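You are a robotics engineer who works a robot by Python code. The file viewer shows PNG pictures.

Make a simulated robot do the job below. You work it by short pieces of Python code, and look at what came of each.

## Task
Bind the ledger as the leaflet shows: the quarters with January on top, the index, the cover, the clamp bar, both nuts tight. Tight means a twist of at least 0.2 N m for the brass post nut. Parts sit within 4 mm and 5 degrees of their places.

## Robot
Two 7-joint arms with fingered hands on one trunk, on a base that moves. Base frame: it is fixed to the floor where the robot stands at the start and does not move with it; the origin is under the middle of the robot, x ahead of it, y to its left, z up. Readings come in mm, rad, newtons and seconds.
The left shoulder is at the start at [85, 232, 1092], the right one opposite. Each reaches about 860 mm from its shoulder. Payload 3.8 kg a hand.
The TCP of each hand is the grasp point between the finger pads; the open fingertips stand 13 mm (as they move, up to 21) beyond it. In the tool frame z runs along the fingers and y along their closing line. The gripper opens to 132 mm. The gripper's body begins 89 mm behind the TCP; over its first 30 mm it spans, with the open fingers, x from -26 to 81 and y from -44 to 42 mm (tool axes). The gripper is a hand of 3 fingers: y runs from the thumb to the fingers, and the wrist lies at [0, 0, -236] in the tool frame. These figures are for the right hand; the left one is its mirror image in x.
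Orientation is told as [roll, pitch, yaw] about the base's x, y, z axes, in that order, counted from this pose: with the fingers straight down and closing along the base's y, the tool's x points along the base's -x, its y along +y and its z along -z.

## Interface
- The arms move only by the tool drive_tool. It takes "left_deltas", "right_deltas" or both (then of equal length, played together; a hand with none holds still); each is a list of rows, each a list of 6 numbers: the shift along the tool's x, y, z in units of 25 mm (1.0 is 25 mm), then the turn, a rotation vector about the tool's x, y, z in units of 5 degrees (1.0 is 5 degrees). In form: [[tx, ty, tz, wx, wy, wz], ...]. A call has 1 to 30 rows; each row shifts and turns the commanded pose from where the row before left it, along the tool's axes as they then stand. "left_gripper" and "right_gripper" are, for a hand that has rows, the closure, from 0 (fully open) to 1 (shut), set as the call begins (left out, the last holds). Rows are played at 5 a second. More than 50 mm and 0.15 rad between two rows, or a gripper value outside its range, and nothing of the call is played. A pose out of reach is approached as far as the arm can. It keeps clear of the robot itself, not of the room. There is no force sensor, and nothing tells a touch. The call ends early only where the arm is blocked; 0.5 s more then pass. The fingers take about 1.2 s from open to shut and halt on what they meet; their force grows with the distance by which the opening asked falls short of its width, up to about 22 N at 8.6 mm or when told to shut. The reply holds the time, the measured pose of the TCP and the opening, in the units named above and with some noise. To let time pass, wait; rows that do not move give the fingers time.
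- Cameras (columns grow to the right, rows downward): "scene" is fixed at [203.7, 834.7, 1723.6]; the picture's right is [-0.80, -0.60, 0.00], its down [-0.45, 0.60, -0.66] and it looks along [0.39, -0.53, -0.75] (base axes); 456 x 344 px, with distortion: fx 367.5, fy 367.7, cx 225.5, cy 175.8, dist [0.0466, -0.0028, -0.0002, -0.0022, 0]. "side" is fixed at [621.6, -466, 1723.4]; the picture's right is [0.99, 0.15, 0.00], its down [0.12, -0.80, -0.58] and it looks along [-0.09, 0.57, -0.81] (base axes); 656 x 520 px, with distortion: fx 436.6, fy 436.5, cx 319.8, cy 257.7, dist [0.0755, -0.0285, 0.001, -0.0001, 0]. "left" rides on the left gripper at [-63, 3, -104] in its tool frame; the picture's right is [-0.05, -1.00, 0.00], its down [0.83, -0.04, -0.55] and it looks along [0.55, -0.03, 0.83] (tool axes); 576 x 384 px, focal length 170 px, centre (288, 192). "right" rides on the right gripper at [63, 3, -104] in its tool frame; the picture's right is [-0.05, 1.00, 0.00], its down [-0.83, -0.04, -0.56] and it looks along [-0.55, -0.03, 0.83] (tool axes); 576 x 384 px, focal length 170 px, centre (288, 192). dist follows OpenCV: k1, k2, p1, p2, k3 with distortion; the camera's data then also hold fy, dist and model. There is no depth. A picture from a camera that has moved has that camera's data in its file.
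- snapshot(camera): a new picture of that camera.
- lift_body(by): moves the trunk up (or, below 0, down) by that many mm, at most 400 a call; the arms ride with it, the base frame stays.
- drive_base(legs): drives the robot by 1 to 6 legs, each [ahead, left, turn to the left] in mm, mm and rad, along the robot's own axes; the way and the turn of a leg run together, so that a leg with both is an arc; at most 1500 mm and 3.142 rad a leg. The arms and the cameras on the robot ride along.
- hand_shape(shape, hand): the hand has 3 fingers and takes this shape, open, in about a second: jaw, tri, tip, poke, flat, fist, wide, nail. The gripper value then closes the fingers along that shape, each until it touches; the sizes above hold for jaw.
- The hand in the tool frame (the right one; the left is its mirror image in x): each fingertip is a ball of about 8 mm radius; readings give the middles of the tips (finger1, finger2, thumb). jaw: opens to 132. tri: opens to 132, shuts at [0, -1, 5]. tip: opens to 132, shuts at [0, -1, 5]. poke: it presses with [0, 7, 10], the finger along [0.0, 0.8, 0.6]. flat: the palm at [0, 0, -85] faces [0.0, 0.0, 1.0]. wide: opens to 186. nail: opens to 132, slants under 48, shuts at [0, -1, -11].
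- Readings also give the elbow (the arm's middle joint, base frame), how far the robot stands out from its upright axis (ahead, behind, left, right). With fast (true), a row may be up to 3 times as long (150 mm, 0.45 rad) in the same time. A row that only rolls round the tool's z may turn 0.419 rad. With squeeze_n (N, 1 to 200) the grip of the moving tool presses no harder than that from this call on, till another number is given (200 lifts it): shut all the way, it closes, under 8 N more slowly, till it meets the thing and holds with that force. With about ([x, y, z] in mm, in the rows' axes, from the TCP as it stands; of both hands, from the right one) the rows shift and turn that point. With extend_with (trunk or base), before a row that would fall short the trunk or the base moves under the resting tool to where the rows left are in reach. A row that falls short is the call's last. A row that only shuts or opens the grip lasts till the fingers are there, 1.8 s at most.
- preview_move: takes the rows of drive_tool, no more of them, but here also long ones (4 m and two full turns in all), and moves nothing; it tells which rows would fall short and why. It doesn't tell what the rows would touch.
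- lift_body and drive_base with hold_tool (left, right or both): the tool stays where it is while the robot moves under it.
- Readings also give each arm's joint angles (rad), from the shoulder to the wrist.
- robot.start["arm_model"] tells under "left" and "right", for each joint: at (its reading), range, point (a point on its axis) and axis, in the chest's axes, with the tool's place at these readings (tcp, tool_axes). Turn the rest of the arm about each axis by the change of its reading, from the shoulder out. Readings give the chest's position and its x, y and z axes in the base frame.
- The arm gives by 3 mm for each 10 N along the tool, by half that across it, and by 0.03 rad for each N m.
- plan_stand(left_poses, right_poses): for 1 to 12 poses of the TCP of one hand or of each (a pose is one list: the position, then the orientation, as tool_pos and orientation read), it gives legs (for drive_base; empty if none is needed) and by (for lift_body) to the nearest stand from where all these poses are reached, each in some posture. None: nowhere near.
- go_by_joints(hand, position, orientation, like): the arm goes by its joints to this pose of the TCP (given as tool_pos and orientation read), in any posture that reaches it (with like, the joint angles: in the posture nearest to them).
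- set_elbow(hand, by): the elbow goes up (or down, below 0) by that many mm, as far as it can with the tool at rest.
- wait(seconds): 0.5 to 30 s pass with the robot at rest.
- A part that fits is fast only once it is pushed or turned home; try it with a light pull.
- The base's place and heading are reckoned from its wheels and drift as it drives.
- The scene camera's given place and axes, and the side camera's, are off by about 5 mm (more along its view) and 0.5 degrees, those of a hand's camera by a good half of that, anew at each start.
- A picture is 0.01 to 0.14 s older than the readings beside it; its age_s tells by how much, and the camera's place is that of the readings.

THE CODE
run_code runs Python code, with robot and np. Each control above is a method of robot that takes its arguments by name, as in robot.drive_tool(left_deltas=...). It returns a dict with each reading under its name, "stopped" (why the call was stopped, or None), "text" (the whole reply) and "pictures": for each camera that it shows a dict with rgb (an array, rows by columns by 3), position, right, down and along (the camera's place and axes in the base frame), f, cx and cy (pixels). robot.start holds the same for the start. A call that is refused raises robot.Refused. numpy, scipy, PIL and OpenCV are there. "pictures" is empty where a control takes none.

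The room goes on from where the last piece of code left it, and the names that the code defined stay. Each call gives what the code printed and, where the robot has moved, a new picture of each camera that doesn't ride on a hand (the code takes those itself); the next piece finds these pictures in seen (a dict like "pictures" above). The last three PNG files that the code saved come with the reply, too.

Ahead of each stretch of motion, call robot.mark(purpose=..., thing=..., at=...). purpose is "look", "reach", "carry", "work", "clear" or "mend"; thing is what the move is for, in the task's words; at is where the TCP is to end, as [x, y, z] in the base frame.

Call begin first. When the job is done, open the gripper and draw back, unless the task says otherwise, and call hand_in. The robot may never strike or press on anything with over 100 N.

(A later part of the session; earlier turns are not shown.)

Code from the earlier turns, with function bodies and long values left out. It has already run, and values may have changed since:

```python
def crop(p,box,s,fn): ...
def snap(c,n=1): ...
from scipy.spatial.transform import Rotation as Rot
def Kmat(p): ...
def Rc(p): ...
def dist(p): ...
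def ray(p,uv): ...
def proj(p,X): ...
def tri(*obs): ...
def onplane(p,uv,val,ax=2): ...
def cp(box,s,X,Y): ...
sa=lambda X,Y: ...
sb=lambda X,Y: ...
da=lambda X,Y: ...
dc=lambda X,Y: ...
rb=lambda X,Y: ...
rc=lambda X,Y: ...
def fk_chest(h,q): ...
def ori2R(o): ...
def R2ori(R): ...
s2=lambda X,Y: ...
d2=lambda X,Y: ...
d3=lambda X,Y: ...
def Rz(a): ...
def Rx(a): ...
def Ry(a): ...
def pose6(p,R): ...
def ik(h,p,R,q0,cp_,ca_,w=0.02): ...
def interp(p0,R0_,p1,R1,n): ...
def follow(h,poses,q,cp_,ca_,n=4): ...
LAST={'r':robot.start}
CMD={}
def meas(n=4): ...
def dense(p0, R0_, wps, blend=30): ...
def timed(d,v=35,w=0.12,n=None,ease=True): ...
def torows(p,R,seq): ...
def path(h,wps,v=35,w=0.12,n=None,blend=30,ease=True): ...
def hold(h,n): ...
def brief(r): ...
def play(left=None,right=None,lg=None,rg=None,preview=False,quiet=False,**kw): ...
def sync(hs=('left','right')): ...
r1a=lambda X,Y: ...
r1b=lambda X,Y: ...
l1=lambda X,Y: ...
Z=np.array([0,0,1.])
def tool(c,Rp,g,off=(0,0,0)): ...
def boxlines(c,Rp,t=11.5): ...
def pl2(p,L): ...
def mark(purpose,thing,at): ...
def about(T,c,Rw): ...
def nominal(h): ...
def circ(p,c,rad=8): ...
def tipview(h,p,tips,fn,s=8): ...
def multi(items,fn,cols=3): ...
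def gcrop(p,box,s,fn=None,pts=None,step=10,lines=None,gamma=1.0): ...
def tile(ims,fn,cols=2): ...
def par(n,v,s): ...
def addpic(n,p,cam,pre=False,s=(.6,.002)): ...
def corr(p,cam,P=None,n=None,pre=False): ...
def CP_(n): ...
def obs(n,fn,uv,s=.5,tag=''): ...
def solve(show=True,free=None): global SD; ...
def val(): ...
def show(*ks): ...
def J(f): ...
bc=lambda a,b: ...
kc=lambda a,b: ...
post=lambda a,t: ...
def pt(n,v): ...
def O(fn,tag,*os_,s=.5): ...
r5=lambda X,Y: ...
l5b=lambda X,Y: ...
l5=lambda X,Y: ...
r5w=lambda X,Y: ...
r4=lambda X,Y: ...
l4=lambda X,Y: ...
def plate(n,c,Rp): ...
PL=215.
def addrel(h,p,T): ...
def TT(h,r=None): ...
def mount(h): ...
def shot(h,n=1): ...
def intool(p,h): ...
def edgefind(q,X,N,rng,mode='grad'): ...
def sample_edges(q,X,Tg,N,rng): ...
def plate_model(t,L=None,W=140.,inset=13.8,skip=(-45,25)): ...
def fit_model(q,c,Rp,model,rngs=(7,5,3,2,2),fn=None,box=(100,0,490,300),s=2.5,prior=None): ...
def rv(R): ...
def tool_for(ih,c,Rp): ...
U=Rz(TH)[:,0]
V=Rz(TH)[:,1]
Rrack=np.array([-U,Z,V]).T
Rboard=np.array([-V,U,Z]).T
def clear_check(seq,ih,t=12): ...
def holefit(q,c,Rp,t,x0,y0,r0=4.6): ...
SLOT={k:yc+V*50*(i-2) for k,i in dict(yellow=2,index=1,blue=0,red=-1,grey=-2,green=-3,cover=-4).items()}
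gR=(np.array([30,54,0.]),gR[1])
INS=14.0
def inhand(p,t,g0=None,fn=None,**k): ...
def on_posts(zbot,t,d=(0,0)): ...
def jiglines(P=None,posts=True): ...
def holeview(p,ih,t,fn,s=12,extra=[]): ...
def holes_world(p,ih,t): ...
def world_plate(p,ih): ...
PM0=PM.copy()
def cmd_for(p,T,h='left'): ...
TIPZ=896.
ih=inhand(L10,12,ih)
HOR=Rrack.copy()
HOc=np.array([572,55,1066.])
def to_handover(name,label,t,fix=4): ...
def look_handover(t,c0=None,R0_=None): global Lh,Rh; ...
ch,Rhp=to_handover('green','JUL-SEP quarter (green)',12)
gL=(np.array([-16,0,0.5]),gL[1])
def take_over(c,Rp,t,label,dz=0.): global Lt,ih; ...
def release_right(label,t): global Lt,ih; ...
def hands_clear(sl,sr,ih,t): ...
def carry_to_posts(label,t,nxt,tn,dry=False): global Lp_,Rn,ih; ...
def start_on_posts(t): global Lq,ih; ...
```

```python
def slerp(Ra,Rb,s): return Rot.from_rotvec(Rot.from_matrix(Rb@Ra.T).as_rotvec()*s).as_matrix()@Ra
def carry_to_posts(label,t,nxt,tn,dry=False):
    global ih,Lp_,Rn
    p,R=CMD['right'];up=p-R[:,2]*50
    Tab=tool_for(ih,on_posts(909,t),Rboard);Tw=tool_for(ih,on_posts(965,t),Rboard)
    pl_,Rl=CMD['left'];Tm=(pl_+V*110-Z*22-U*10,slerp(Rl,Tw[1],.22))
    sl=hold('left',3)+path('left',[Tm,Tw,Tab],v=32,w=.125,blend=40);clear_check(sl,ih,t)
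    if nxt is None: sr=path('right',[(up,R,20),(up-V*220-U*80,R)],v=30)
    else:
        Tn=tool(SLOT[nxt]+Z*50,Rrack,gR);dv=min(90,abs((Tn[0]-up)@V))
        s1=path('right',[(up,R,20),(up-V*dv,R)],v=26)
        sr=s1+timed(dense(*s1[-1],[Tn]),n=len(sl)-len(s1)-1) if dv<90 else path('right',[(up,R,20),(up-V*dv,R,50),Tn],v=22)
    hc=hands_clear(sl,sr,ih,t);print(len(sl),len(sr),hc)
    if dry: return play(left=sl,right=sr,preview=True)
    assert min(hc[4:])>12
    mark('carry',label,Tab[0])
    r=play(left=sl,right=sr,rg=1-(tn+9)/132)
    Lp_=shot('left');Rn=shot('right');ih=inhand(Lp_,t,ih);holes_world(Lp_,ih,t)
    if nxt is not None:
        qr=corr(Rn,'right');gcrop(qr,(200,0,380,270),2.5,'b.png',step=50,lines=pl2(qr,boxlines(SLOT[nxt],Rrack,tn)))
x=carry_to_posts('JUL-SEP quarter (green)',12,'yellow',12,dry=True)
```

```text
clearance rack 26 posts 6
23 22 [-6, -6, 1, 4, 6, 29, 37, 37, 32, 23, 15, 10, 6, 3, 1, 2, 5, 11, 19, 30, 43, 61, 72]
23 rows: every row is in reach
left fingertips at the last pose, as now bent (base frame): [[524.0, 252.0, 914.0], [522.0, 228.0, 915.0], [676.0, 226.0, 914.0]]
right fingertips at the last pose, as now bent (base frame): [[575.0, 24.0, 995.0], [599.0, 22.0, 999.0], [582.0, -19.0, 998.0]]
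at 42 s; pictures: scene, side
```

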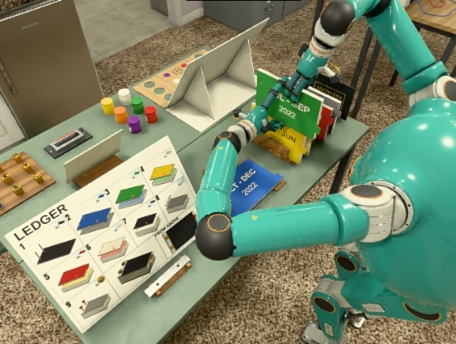

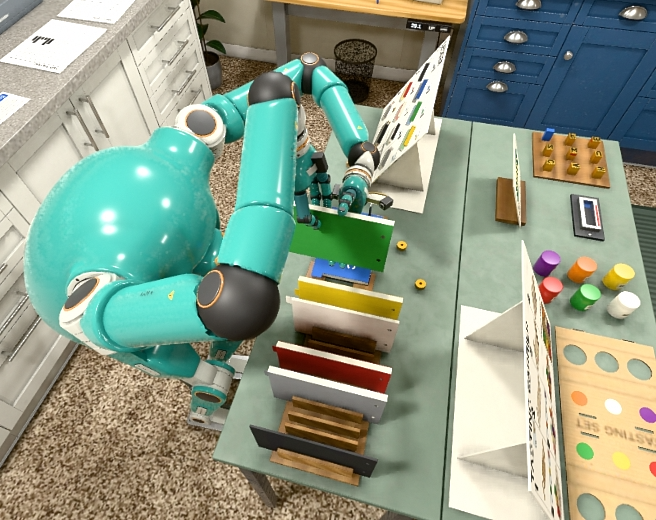

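```python
def carry_to_posts(label,t,nxt,tn,dry=False):
    global ih,Lp_,Rn
    p,R=CMD['right'];up=p-R[:,2]*50
    Tab=tool_for(ih,on_posts(909,t),Rboard);Tw=tool_for(ih,on_posts(965,t),Rboard)
    pl_,Rl=CMD['left'];Tm=(pl_+V*140-Z*30-U*10,slerp(Rl,Tw[1],.27))
    sl=hold('left',3)+path('left',[Tm,Tw,Tab],v=34,w=.125,blend=40);clear_check(sl,ih,t)
    if nxt is None: sr=path('right',[(up,R,20),(up-V*220-U*80,R)],v=30)
    else:
        Tn=tool(SLOT[nxt]+Z*50,Rrack,gR);dv=min(110,abs((Tn[0]-up)@V))
        if dv<110:
            s1=path('right',[(up,R,20),(up-V*dv,R)],v=20);s2=timed(dense(*s1[-1],[Tn]),n=8)
            sr=s1+[s1[-1]]*(len(sl)-len(s1)-8)+s2
        else: sr=path('right',[(up,R,20),(up-V*dv,R,50),Tn],v=22)
    hc=hands_clear(sl,sr,ih,t);print(len(sl),len(sr),hc)
    if dry: return play(left=sl,right=sr,preview=True)
    assert min(hc[5:])>15
    mark('carry',label,Tab[0])
    r=play(left=sl,right=sr,rg=1-(tn+9)/132)
    Lp_=shot('left');Rn=shot('right');ih=inhand(Lp_,t,ih);holes_world(Lp_,ih,t)
    if nxt is not None:
        qr=corr(Rn,'right');gcrop(qr,(200,0,380,270),2.5,'b.png',step=50,lines=pl2(qr,boxlines(SLOT[nxt],Rrack,tn)))
carry_to_posts('JUL-SEP quarter (green)',12,'yellow',12)
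start_on_posts(12)
```

```text
clearance rack 26 posts 6
23 23 [-6, -6, -6, 3, 4, 25, 47, 53, 47, 41, 39, 42, 51, 63, 79, 86, 83, 77, 72, 65, 63, 69, 72]
t 47.5 stopped None
left [599.9 232.5 916.1] dev [ 1.23 -0.87 -1.06] [ 0.33 -0.16  0.12] open 132.7 q [ 2.28  1.31 -1.63  2.06 -1.27  1.41  1.1 ]
right [ 583.8    4.6 1002.4] dev [-0.76  0.75  0.68] [-0.28  0.05  0.22] open 20.4 q [ 2.33  0.95 -1.29  2.02  1.8  -1.63  0.12]
fit: n 137 inliers 134 median 0.19
plate in left tool [14.74 -0.5   3.76] tilt [ 0.54 -2.44  0.58] holes mid [-78.67  -1.43  -0.22] holes [-93.54 -35.03   3.97] [-93.46  35.02   3.93]
hole -1 off u,v [ 1.04 -0.57] bottom z 911.0
hole 1 off u,v [ 1.04 -0.47] bottom z 911.2
plate tilt vs level [ 2.97 -0.45  0.08]
fit: n 136 inliers 132 median 0.22
plate in left tool [14.74 -0.53  3.88] tilt [ 0.65 -2.55  0.58] holes mid [-78.66  -1.45  -0.29] holes [-93.56 -35.04   3.96] [-93.45  35.01   3.91]
hole -1 off u,v [1.01 1.25] bottom z 890.3
hole 1 off u,v [1.01 0.62] bottom z 890.3
plate tilt vs level [ 0.    0.   -0.51]
at 50 s; pictures: scene, side, b.png, a.png
```

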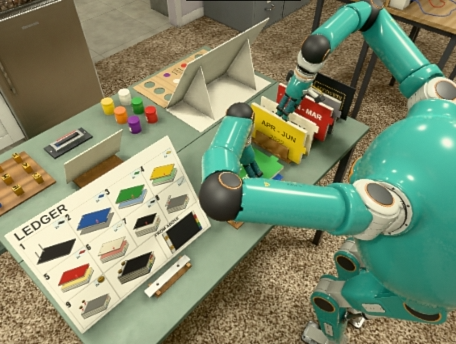

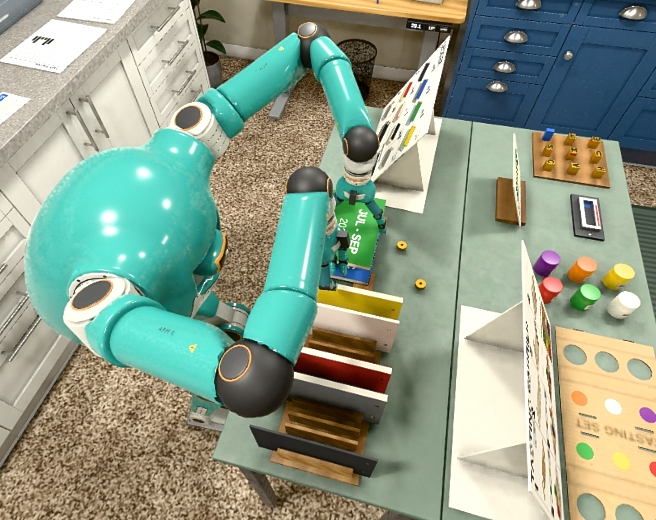

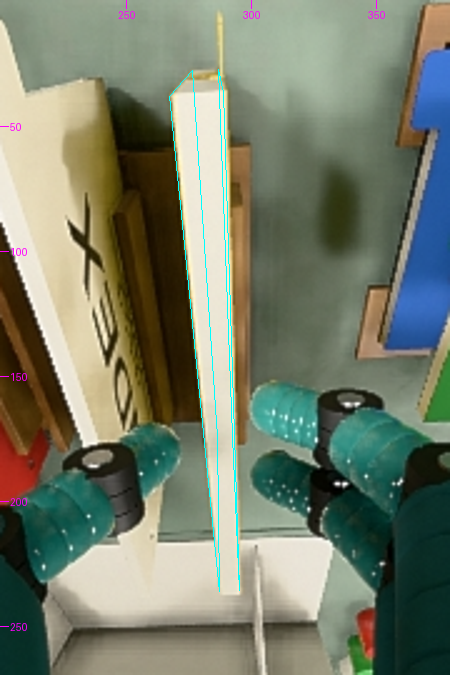

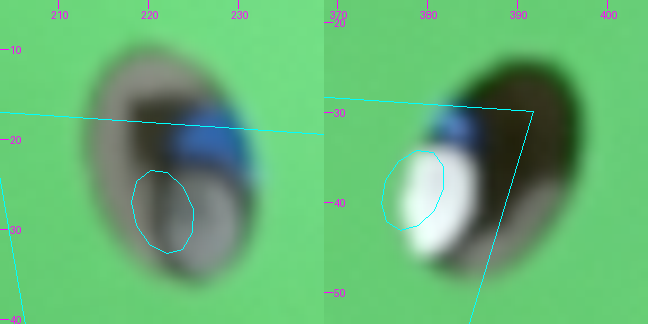

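```python
def slide_down(label,t,zbot,nxt,dv=0.3):
    global ih,Ld,Rd
    B=cmd_for(Lq,tool_for(ih,on_posts(zbot+1.2,t),Rboard))
    mark('carry',label,B[0])
    sl=path('left',[B],v=10)
    sr=None if nxt is None else path('right',[cmd_for(Rn,tool(SLOT[nxt]+V*dv,Rrack,gR),'right')],n=max(len(sl),6))
    r=play(left=sl,right=sr,quiet=True)
    Ld=shot('left');Rd=shot('right');ih0=ih;ih=inhand(Ld,t,ih);holes_world(Ld,ih,t)
    assert np.linalg.norm(rv(ih[1]@ih0[1].T))<1.5,'plate turned in the grip'
def let_go_and_lift(label,t,nxt,nlabel,tn):
    global Lu,Ru
    up=CMD['left'][0]*[1,1,0]+Z*928
    mark('clear',label,up)
    r=play(left=hold('left',1),right=hold('right',1),lg=1-162/186,rg=1.0,quiet=True);print('right opening',r['right_opening'],r['right_fingertips'])
    Lb=shot('left');ihb=inhand(Lb,t,ih);holes_world(Lb,ihb,t)
    mark('carry',nlabel,CMD['right'][0]+Z*100)
    sr=path('right',[(CMD['right'][0]+Z*100,CMD['right'][1])],v=22)
    r=play(left=path('left',[(up,CMD['left'][1])],n=len(sr)),right=sr)
    Lu=shot('left');Ru=shot('right');q=corr(Lu,'left');qr=corr(Ru,'right')
    tile([gcrop(q,(170,0,450,260),2.2,step=50,lines=pl2(q,jiglines())),gcrop(qr,(200,0,380,290),2,step=50,lines=pl2(qr,boxlines(SLOT[nxt]+Z*100,Rrack,tn)))],'a.png')
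slide_down('JUL-SEP quarter (green)',12,837,'yellow')
let_go_and_lift('JUL-SEP quarter (green)',12,'yellow','APR-JUN quarter (yellow)',12)
```

```text
fit: n 129 inliers 120 median 0.2
plate in left tool [14.7  -0.73  3.7 ] tilt [ 0.27 -2.29  0.58] holes mid [-78.72  -1.67  -0.04] holes [-93.63 -35.28   4.09] [-93.53  35.14   3.97]
hole -1 off u,v [-0.34  0.16] bottom z 839.4
hole 1 off u,v [-0.34  0.33] bottom z 838.9
plate tilt vs level [-0.04  0.38  0.15]
right opening 8.4 [[12.0, 9.7, 5.1], [-12.7, 11.0, 5.3], [1.0, -13.6, 3.8]]
fit: n 128 inliers 122 median 0.16
plate in left tool [14.79 -0.85  4.76] tilt [ 0.78 -2.52  0.67] holes mid [-78.61  -1.91   0.64] holes [-93.58 -35.25   4.07] [-93.55  35.17   3.99]
hole -1 off u,v [0.12 0.22] bottom z 838.3
hole 1 off u,v [0.12 0.23] bottom z 838.4
plate tilt vs level [ 0.03 -0.12  0.01]
t 55.3 stopped None
left [598.5 233.1 927.5] dev [ 1.26 -0.35 -0.5 ] [ 0.31 -0.05 -0.26] open 163.5 q [ 2.27  1.35 -1.59  2.06 -1.23  1.41  1.06]
right [ 583.3    3.7 1052.5] dev [-2.23 -0.29  1.68] [0.19 0.41 0.3 ] open 8.1 q [ 2.39  0.95 -1.23  1.93  1.88 -1.71  0.07]
at 55 s; pictures: scene, side, a.png
```

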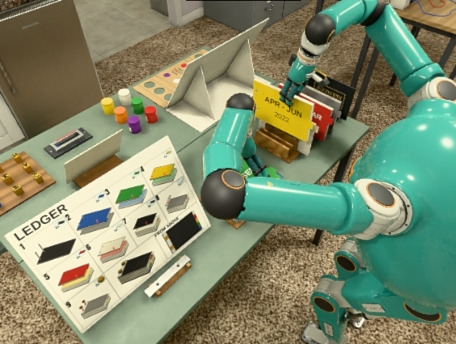

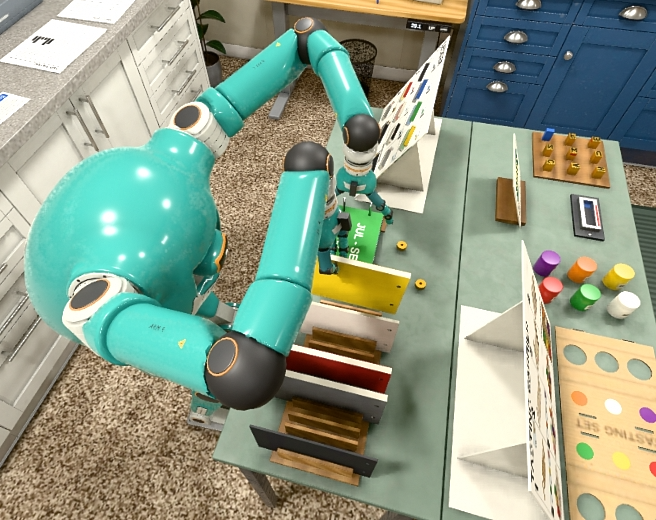

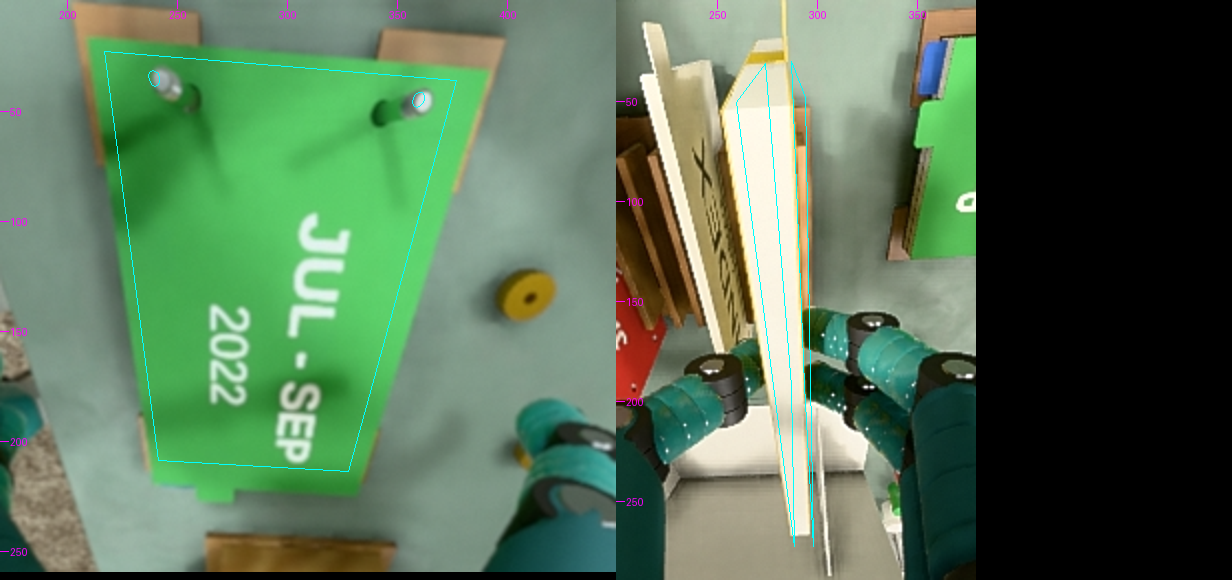

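```python
ch,Rhp=to_handover('yellow','APR-JUN quarter (yellow)',12)
```

```text
t 59.2 stopped None
left [ 591.6   96.6 1068.6] dev [-0.81 -2.1   0.6 ] [ 0.31 -0.2   0.05] open 163.5 q [ 1.45  1.42 -0.92  2.02  0.    0.72 -1.58]
right [ 540.9   57.3 1123.2] dev [-1.25 -0.66  1.2 ] [0.03 0.36 0.16] open 8.1 q [ 2.6   0.8  -1.19  1.82  1.98 -1.79  0.18]
fit: n 203 inliers 165 median 0.29
plate [ 570.27   51.2  1070.08] tilt [-0.12  0.15 -0.01] right TCP in plate frame [30.19 52.87  2.21]
at 59 s; pictures: scene, side, a.png
```

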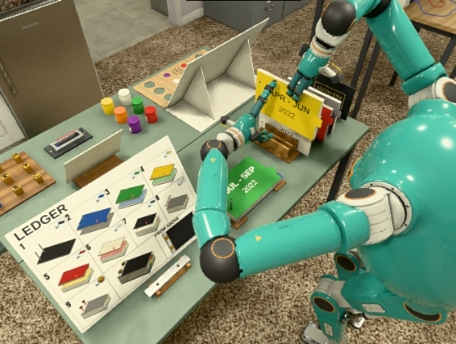

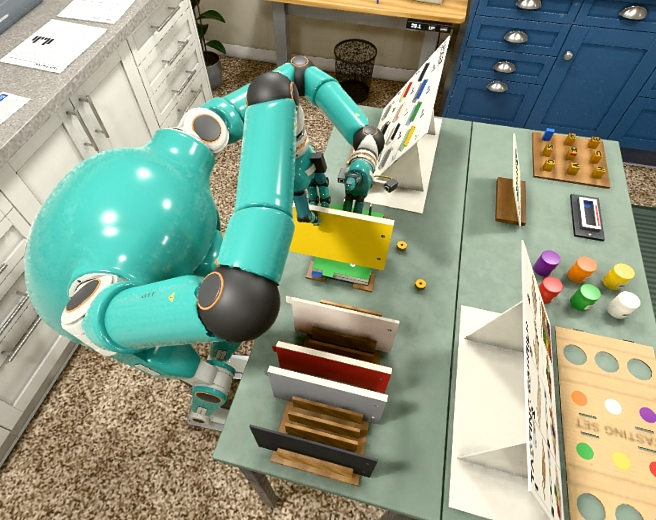

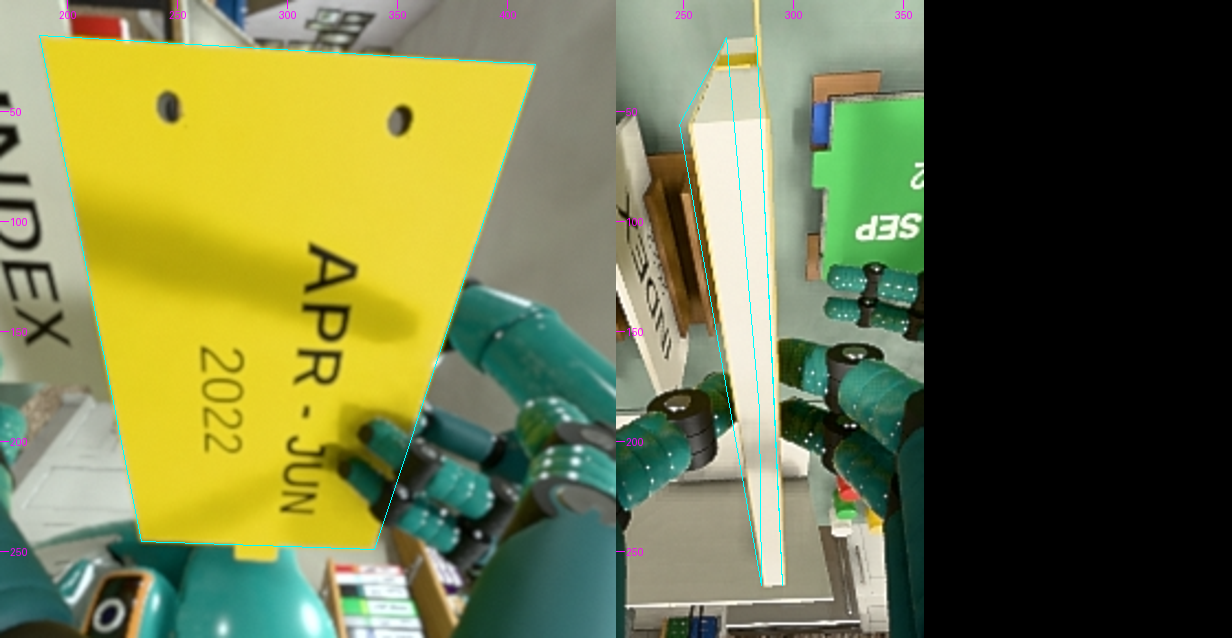

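```python
lab='APR-JUN quarter (yellow)'
take_over(ch,Rhp,12,lab)
release_right(lab,12)
assert abs(rv(ih[1]@gL[1])).max()<3 and ih[0][2]<4.5
carry_to_posts(lab,12,'red',12)
start_on_posts(12)
```

```text
left opening 135.7 [[-11.8, 77.2, 2.6], [12.1, 77.5, 2.8], [0.0, -75.9, 3.2]]
fit: n 134 inliers 98 median 0.48
plate in left tool [14.07  0.18  2.72] tilt [1.55 1.51 0.93] holes mid [-79.38  -1.37   5.16] holes [-93.55 -35.16   3.82] [-93.65  34.88   3.74]
left opening 135.6
fit: n 130 inliers 105 median 0.33
plate in left tool [14.03  0.4   2.94] tilt [1.14 1.35 0.87] holes mid [-79.43  -1.03   5.13] holes [-93.56 -35.17   3.81] [-93.59  34.85   3.76]
clearance rack 27 posts 6
23 18 [-6, -6, 3, 6, 12, 48, 83, 106, 117, 121, 124, 128, 132, 137, 143, 150, 158, 164, 167, 173, 182, 189, 193]
t 69.3 stopped None
left [599.9 232.4 917.8] dev [ 1.03 -0.01 -0.46] [ 0.05 -0.33 -0.05] open 131.6 q [ 2.08  1.28 -1.36  2.05 -1.33  1.56  1.14]
right [ 567.9 -147.8 1003.2] dev [-1.86 -2.38  1.48] [0.04 0.37 0.05] open 19.8 q [ 2.19  1.46 -1.18  2.26  1.85 -1.65 -0.15]
fit: n 134 inliers 121 median 0.15
plate in left tool [13.68 -0.34  4.84] tilt [ 1.29 -2.67  0.78] holes mid [-79.71  -1.56   0.47] holes [-93.6  -34.98   3.82] [-93.6   34.94   3.77]
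hole -1 off u,v [1.25 1.07] bottom z 913.5
hole 1 off u,v [1.25 1.08] bottom z 914.1
plate tilt vs level [ 4.06 -0.88  0.03]
fit: n 134 inliers 116 median 0.15
plate in left tool [13.67 -0.27  5.02] tilt [ 1.28 -3.    0.78] holes mid [-79.69  -1.48   0.11] holes [-93.68 -35.     3.78] [-93.63  34.96   3.75]
hole -1 off u,v [ 0.12 -0.39] bottom z 889.4
hole 1 off u,v [ 0.12 -0.19] bottom z 889.3
plate tilt vs level [0.68 0.06 0.16]
at 71 s; pictures: scene, side, b.png, a.png
```

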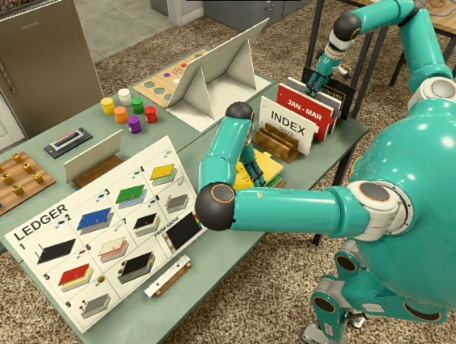

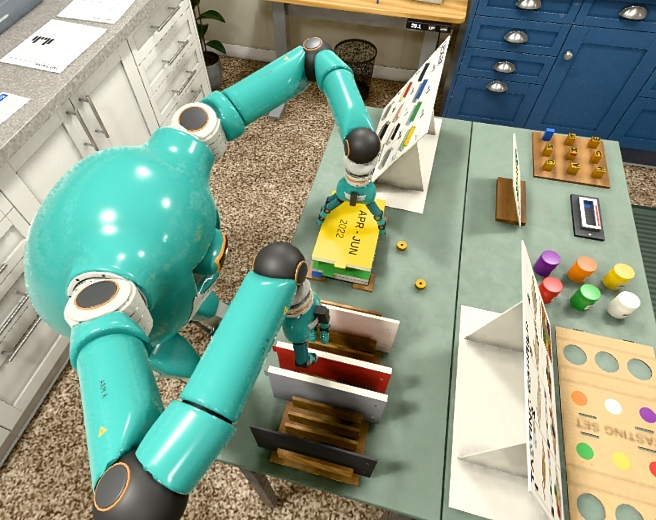

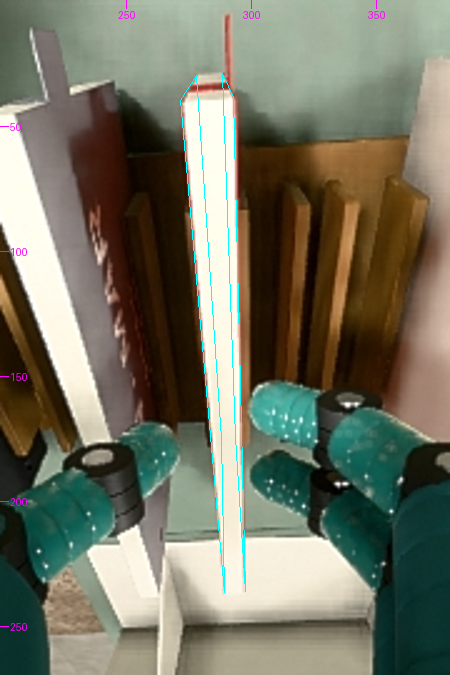

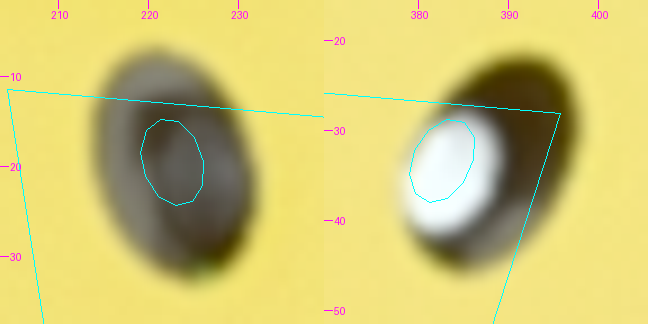

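```python
slide_down(lab,12,849.3,'red',dv=0.8)
let_go_and_lift(lab,12,'red','JAN-MAR quarter (red)',12)
```

```text
fit: n 127 inliers 120 median 0.16
plate in left tool [13.52 -0.23  4.92] tilt [ 1.35 -2.89  0.76] holes mid [-79.85  -1.42   0.18] holes [-93.55 -35.15   4.  ] [-93.53  35.14   3.99]
hole -1 off u,v [1.25 0.51] bottom z 850.8
hole 1 off u,v [1.25 0.63] bottom z 850.7
plate tilt vs level [-0.07  0.08  0.1 ]
right opening 6.0 [[11.7, 11.3, 5.5], [-12.1, 10.4, 5.0], [-1.4, -11.3, 3.9]]
fit: n 127 inliers 123 median 0.17
plate in left tool [13.49  0.07  5.72] tilt [ 1.75 -2.8   0.76] holes mid [-79.89  -1.1    1.12] holes [-93.55 -35.17   4.01] [-93.51  35.14   3.99]
hole -1 off u,v [0.94 0.55] bottom z 849.5
hole 1 off u,v [0.94 0.73] bottom z 849.9
plate tilt vs level [-0.22 -0.31  0.15]
t 76.7 stopped None
left [598.4 231.8 926.4] dev [ 1.12 -0.62 -1.6 ] [ 0.45 -0.14  0.23] open 164.7 q [ 2.06  1.33 -1.34  2.04 -1.27  1.51  1.09]
right [ 571.4 -142.5 1051.7] dev [-0.27 -0.55  1.19] [0.02 0.47 0.17] open 6.0 q [ 2.25  1.42 -1.12  2.16  1.92 -1.75 -0.17]
at 77 s; pictures: scene, side, a.png
```

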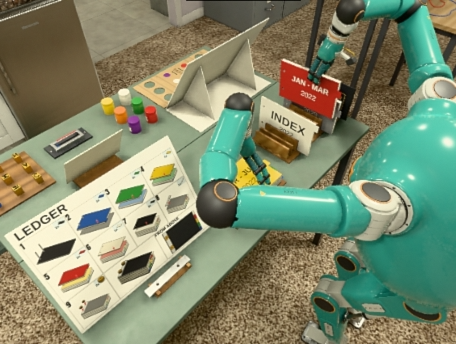

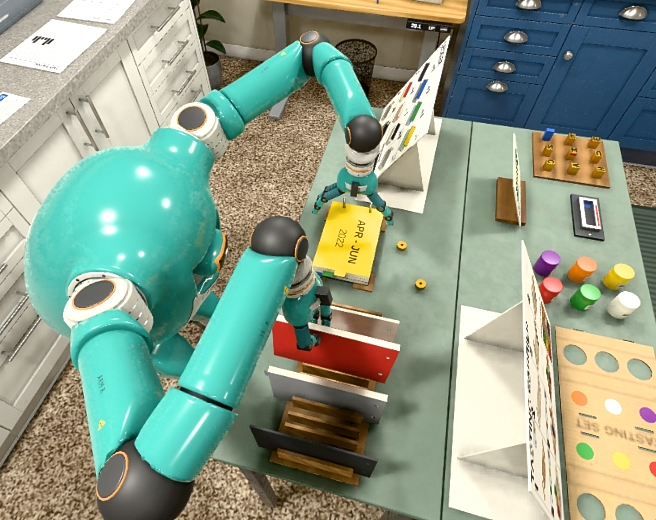

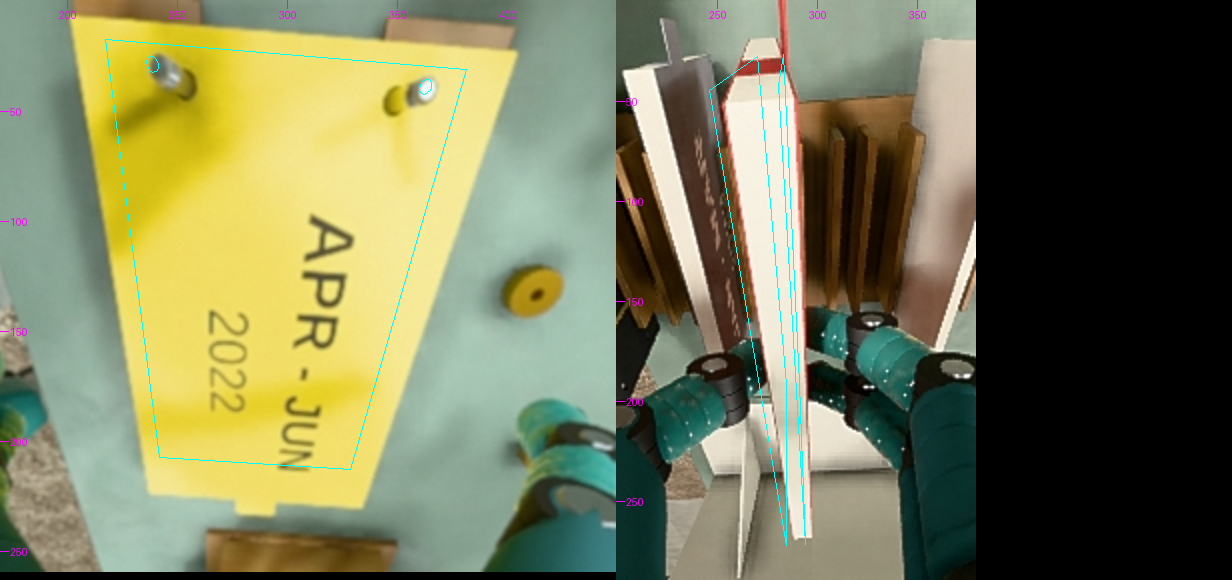

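```python
lab='JAN-MAR quarter (red)'
ch,Rhp=to_handover('red',lab,12)
```

```text
t 80.6 stopped None
left [ 591.2   98.1 1067.4] dev [-1.21 -0.6  -0.6 ] [-0.16 -0.33 -0.24] open 164.7 q [ 1.25  1.31 -0.64  2.01 -0.25  0.75 -1.36]
right [ 542.8   55.8 1121.4] dev [ 0.65 -2.16 -0.6 ] [0.12 0.12 0.25] open 6.2 q [ 2.62  0.81 -1.23  1.83  1.99 -1.76  0.17]
fit: n 202 inliers 176 median 0.26
plate [ 571.06   51.12 1071.34] tilt [-1.62 -0.05 -0.4 ] right TCP in plate frame [28.98 50.61  0.06]
at 81 s; pictures: scene, side, a.png
```

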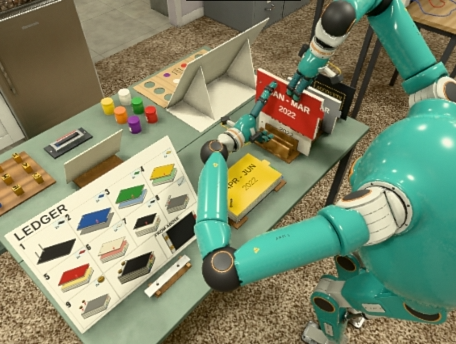

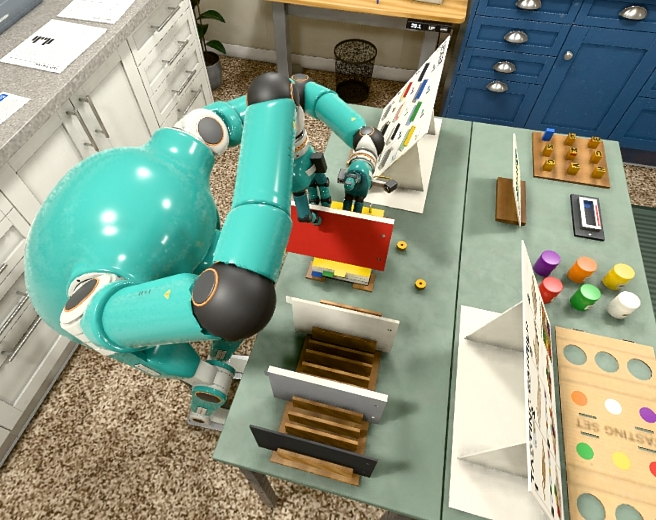

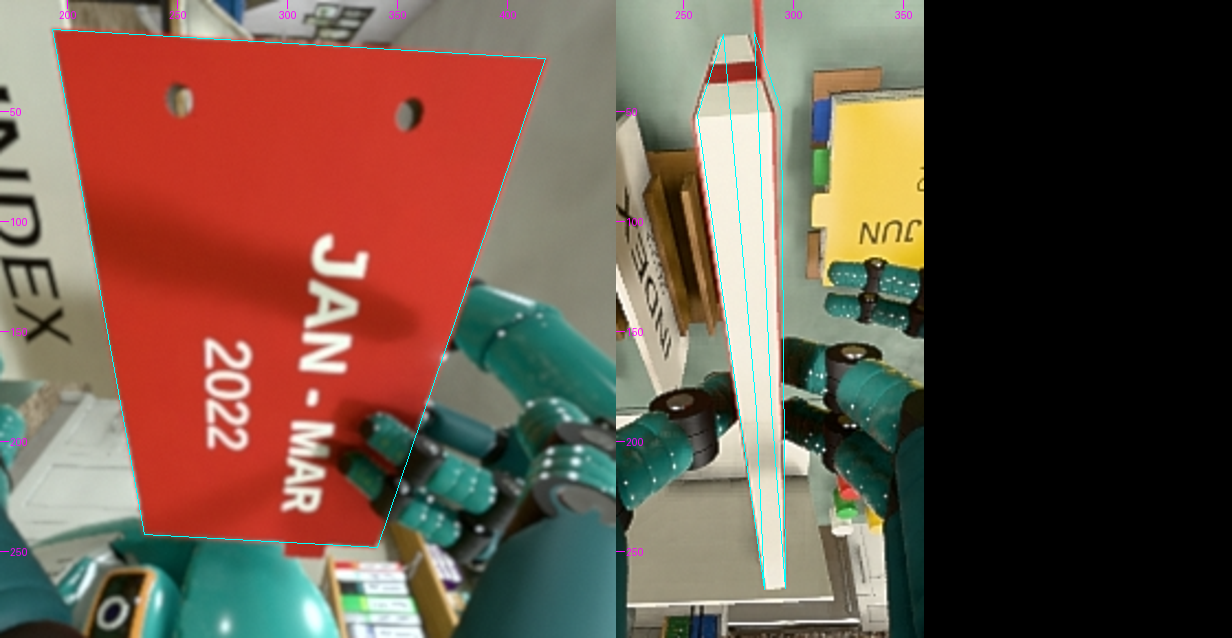

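```python
print(LAST['r']['left_elbow'])
take_over(ch,Rhp,12,lab)
release_right(lab,12)
assert abs(rv(ih[1]@gL[1])).max()<3 and ih[0][2]<4.5
carry_to_posts(lab,12,'index',6)
start_on_posts(12)
```

```text
[419.8, 553.3, 1027.4]
left opening 137.4 [[-12.0, 76.9, 4.5], [11.6, 77.0, 2.3], [0.1, -76.7, 3.9]]
fit: n 137 inliers 103 median 0.45
plate in left tool [15.92  0.19  2.02] tilt [1.23 0.39 0.26] holes mid [-77.58  -0.25   2.66] holes [-93.58 -35.1    3.85] [-93.5   35.04   3.96]
left opening 133.8
fit: n 134 inliers 106 median 0.4
plate in left tool [15.92  0.41  2.29] tilt [1.14 0.26 0.26] holes mid [-77.58  -0.02   2.71] holes [-93.56 -35.1    3.86] [-93.48  35.08   3.92]
clearance rack 28 posts 6
23 23 [-6, -6, -3, 4, 4, 37, 71, 91, 94, 88, 84, 83, 85, 91, 101, 106, 103, 101, 99, 98, 98, 103, 105]
t 90.3 stopped None
left [600.6 233.7 919.4] dev [ 1.41 -0.63  2.04] [ 0.11 -0.23 -0.37] open 135.1 q [ 1.92  1.27 -1.17  2.04 -1.36  1.64  1.13]
right [ 578.7  -46.1 1002.7] dev [-0.93 -0.19  0.98] [-0.16  0.04  0.01] open 15.3 q [ 2.31  1.11 -1.29  2.12  1.82 -1.62  0.06]
fit: n 134 inliers 130 median 0.29
plate in left tool [15.74 -0.7   4.14] tilt [ 1.1  -2.49  0.23] holes mid [-77.67  -1.04   0.07] holes [-93.5  -34.98   3.94] [-93.51  34.95   3.96]
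hole -1 off u,v [2.19 0.13] bottom z 913.4
hole 1 off u,v [ 2.19 -0.26] bottom z 913.7
plate tilt vs level [ 2.85 -0.48 -0.31]
fit: n 134 inliers 121 median 0.38
plate in left tool [15.7  -0.7   4.11] tilt [ 1.18 -2.6   0.19] holes mid [-77.71  -0.96  -0.14] holes [-93.6  -35.06   3.8 ] [-93.53  35.1    3.84]
hole -1 off u,v [-0.57  1.31] bottom z 888.1
hole 1 off u,v [-0.58  1.84] bottom z 888.3
plate tilt vs level [ 0.54 -0.23  0.43]
at 92 s; pictures: scene, side, b.png, a.png
```

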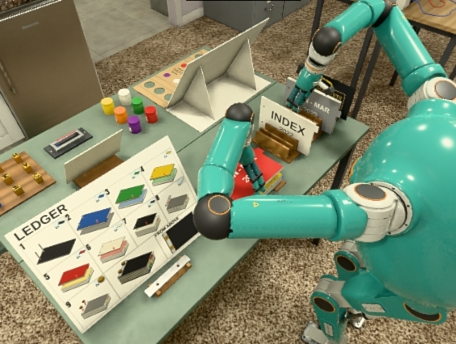

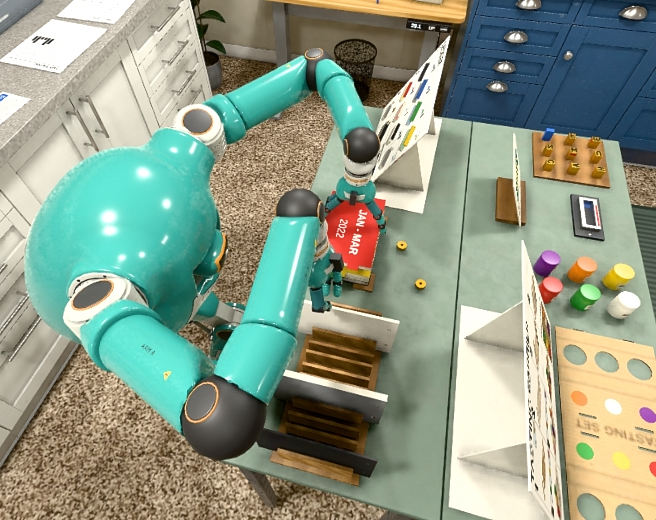

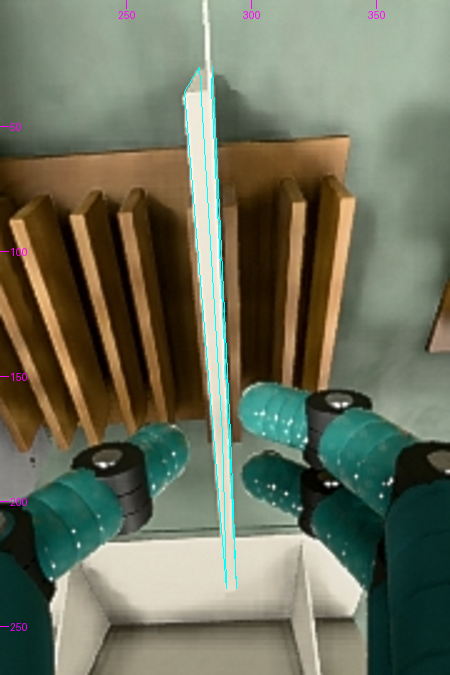

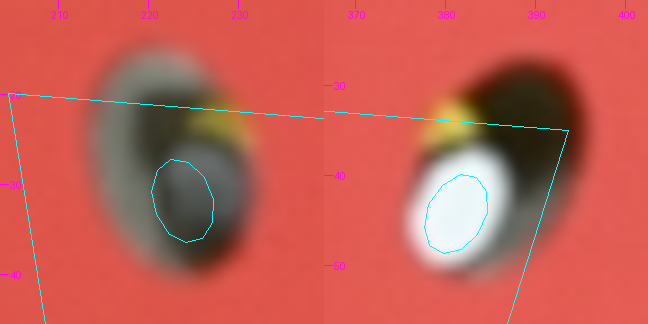

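```python
slide_down(lab,12,861.3,'index',dv=0.3)
let_go_and_lift(lab,12,'index','index',6)
```

```text
fit: n 134 inliers 113 median 0.28
plate in left tool [15.45 -0.79  4.73] tilt [ 1.47 -3.2   0.19] holes mid [-77.91  -1.04  -0.5 ] holes [-93.57 -35.32   4.03] [-93.75  35.5    4.26]
hole -1 off u,v [0.66 0.06] bottom z 862.6
hole 1 off u,v [ 0.66 -0.19] bottom z 863.0
plate tilt vs level [ 0.24 -0.35 -0.21]
right opening 2.2 [[12.2, 8.1, 4.7], [-11.9, 8.6, 5.1], [-0.9, -8.4, 2.9]]
fit: n 133 inliers 117 median 0.39
plate in left tool [15.5  -0.71  5.29] tilt [ 1.35 -2.75  0.23] holes mid [-77.89  -1.04   0.8 ] holes [-93.61 -35.35   4.08] [-93.48  35.04   3.91]
hole -1 off u,v [ 0.77 -0.01] bottom z 861.9
hole 1 off u,v [ 0.77 -0.3 ] bottom z 862.3
plate tilt vs level [-0.07 -0.36 -0.23]
t 97.2 stopped None
left [598.8 233.7 930.4] dev [1.42 0.23 2.4 ] [ 0.39 -0.47 -0.08] open 162.8 q [ 1.9   1.3  -1.12  2.04 -1.33  1.62  1.1 ]
right [ 581.8  -45.3 1050.8] dev [ 1.79 -0.57  0.56] [ 0.1   0.37 -0.09] open 2.2 q [ 2.38  1.11 -1.25  2.03  1.91 -1.69  0.01]
at 97 s; pictures: scene, side, a.png
```

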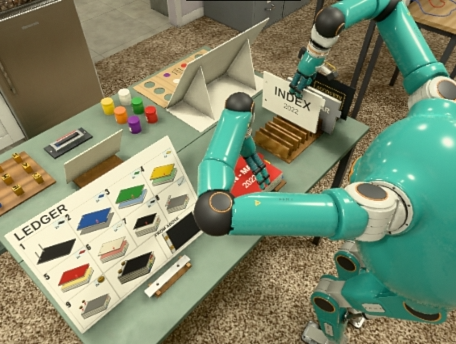

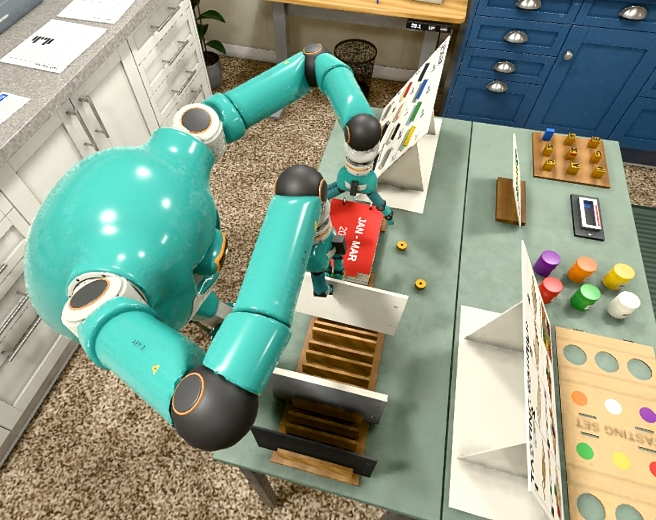

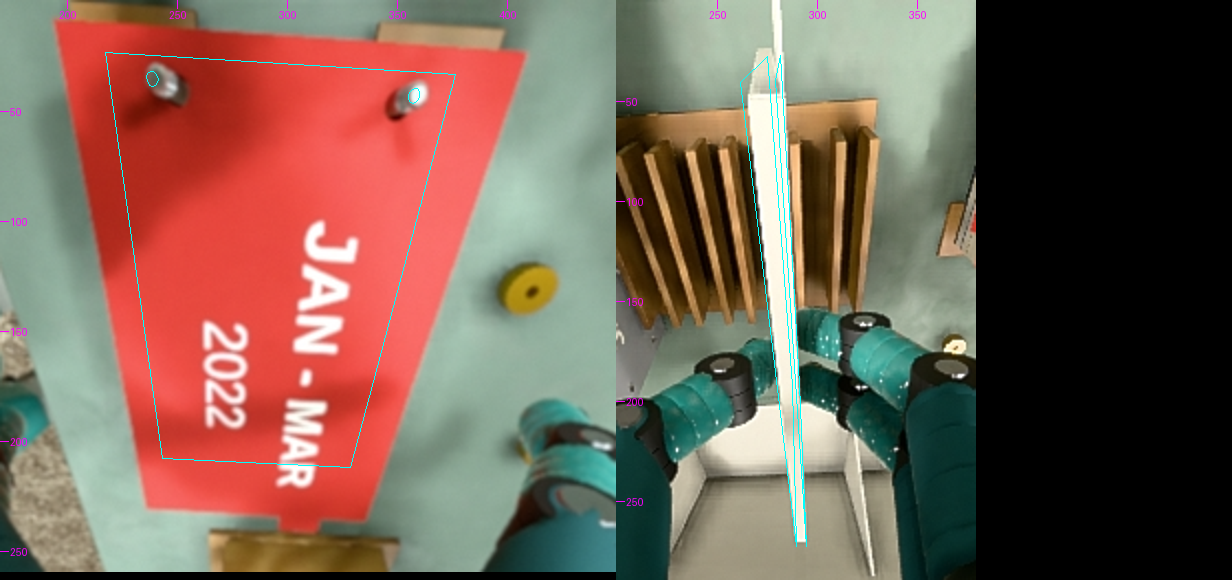

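```python
lab='index'
ch,Rhp=to_handover('index',lab,6,fix=2.5);print(LAST['r']['left_elbow'])
```

```text
t 101.1 stopped None
left [ 592.6   97.6 1067.6] dev [ 0.19 -1.1  -0.4 ] [ 0.14 -0.24 -0.06] open 162.8 q [ 1.12  1.17 -0.42  2.   -0.52  0.81 -1.12]
right [ 542.1   56.4 1124.5] dev [-0.05 -1.56  2.5 ] [0.2  0.33 0.15] open 2.7 q [ 2.61  0.81 -1.22  1.8   2.01 -1.78  0.16]
fit: n 202 inliers 177 median 0.18
plate [ 572.26   51.54 1073.08] tilt [-1.91 -0.45 -0.7 ] right TCP in plate frame [30.16 50.89 -0.21]
[422.4, 541.1, 981.6]
at 101 s; pictures: scene, side, a.png
```

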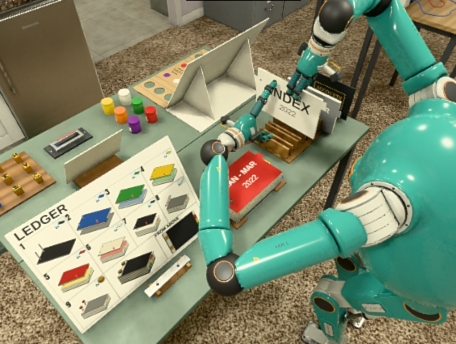

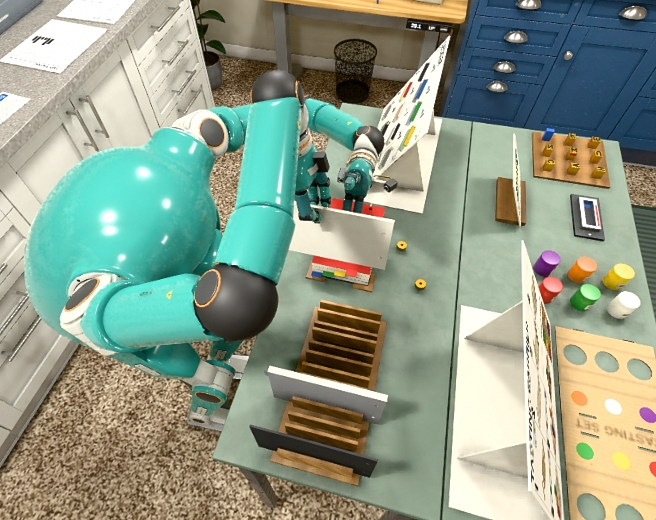

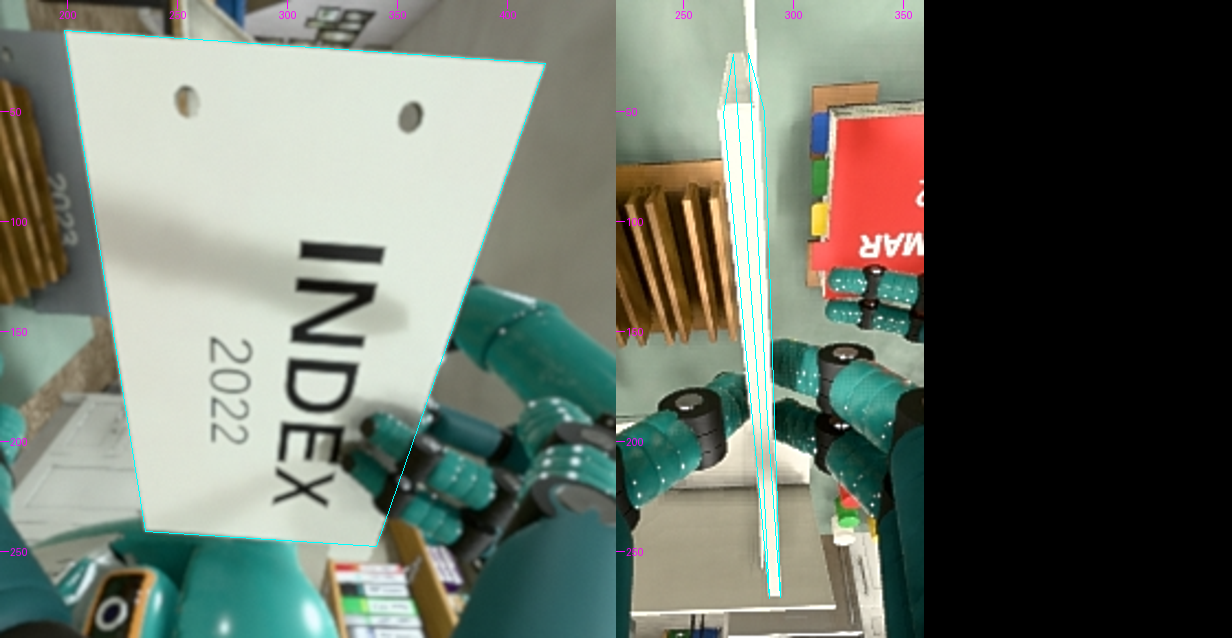

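```python
take_over(ch,Rhp,6,lab,dz=-1.5)
R_=shot('right')
tile([gcrop(Lt,(120,0,490,300),1.8,step=50),gcrop(R_,(260,100,380,290),3,step=50)],'a.png')
```

```text
left opening 138.2 [[-12.1, 76.1, 3.9], [11.5, 75.9, 3.0], [-0.3, -77.8, 2.7]]
fit: n 138 inliers 96 median 0.27
plate in left tool [16.21 -0.11  0.06] tilt [1.24 1.01 0.27] holes mid [-77.28  -0.57   1.71] holes [-93.71 -34.96   3.75] [-93.56  34.89   3.77]
at 104 s; pictures: scene, side, a.png
```

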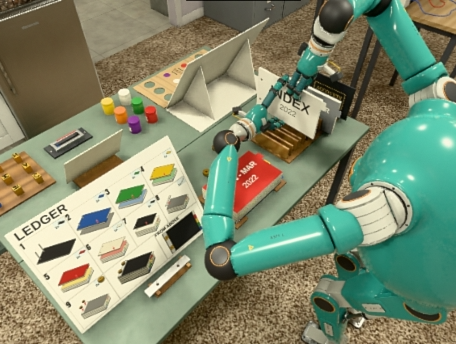

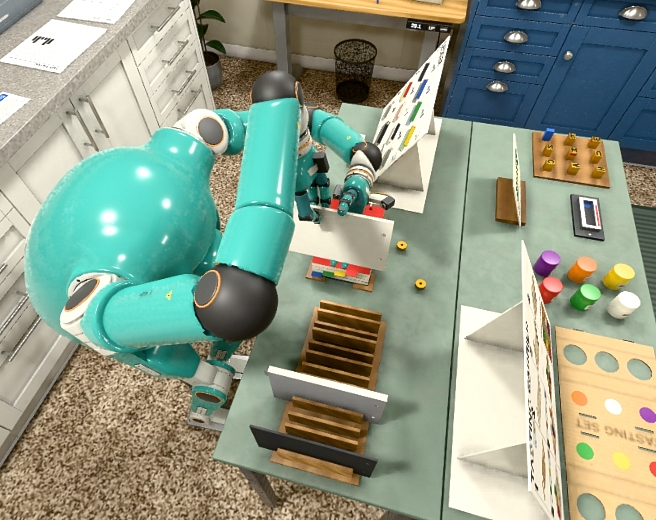

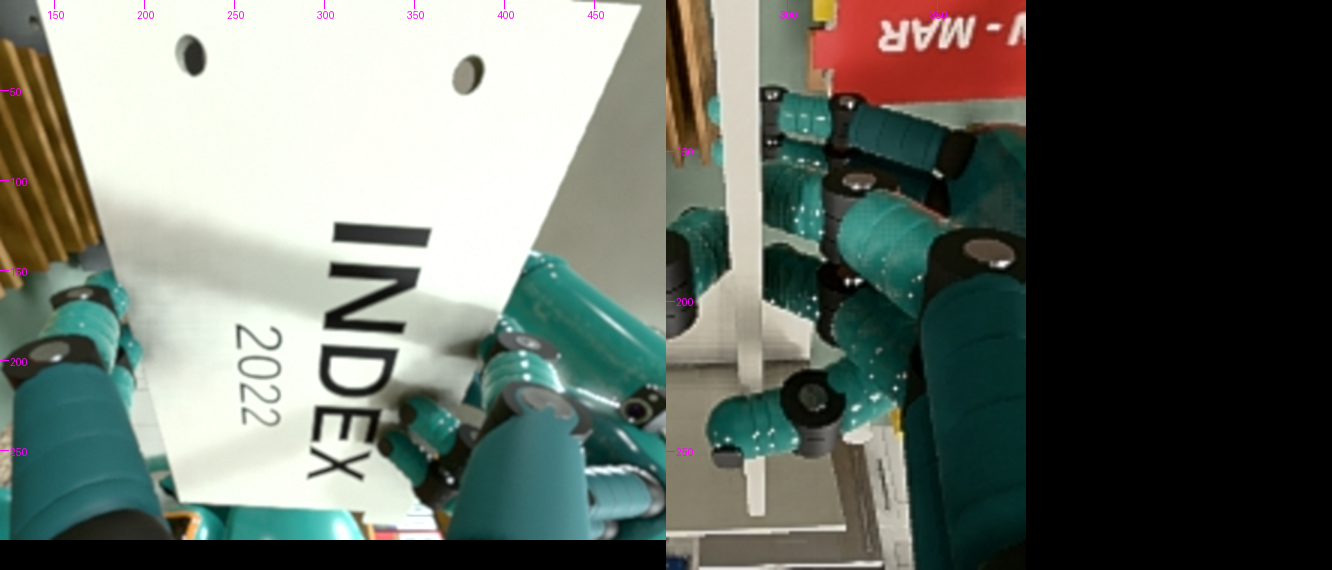

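```python
release_right(lab,6)
assert abs(rv(ih[1]@gL[1])).max()<3 and ih[0][2]<2.5
carry_to_posts(lab,6,'cover',6)
start_on_posts(6)
```

```text
left opening 134.9
fit: n 130 inliers 100 median 0.26
plate in left tool [16.16  0.01  0.42] tilt [0.92 0.67 0.2 ] holes mid [-77.33  -0.33   1.51] holes [-93.69 -35.02   3.75] [-93.5   34.85   3.77]
clearance rack 30 posts 6
23 22 [-3, -3, 4, 8, 18, 57, 94, 119, 134, 146, 157, 168, 180, 193, 207, 223, 240, 260, 281, 305, 328, 339, 342]
t 110.2 stopped None
left [602.  234.5 913.6] dev [ 3.21 -0.11  0.99] [ 0.46 -0.16 -0.42] open 134.5 q [ 1.8   1.22 -1.03  2.04 -1.43  1.72  1.15]
right [ 552.7 -295.8 1003.8] dev [-2.25 -1.11  2.08] [0.   0.03 0.11] open 14.9 q [ 2.06  1.94 -1.2   2.24  1.87 -1.58 -0.66]
fit: n 134 inliers 114 median 0.14
plate in left tool [16.26 -0.17  1.66] tilt [ 0.95 -0.46  0.31] holes mid [-77.24  -0.67   0.9 ] holes [-93.71 -35.04   3.71] [-93.67  34.88   3.72]
hole -1 off u,v [4.19 0.36] bottom z 911.0
hole 1 off u,v [ 4.19 -0.38] bottom z 911.2
plate tilt vs level [ 1.54 -0.35 -0.6 ]
fit: n 135 inliers 112 median 0.15
plate in left tool [15.88 -0.23  3.24] tilt [ 1.27 -5.66  0.27] holes mid [-77.16  -0.57  -5.98] holes [-93.71 -34.95   3.72] [-93.69  34.95   3.71]
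hole -1 off u,v [-2.28 -0.13] bottom z 895.9
hole 1 off u,v [-2.28 -0.07] bottom z 896.2
plate tilt vs level [ 4.99 -0.76  0.06]
at 112 s; pictures: scene, side, b.png, a.png
```

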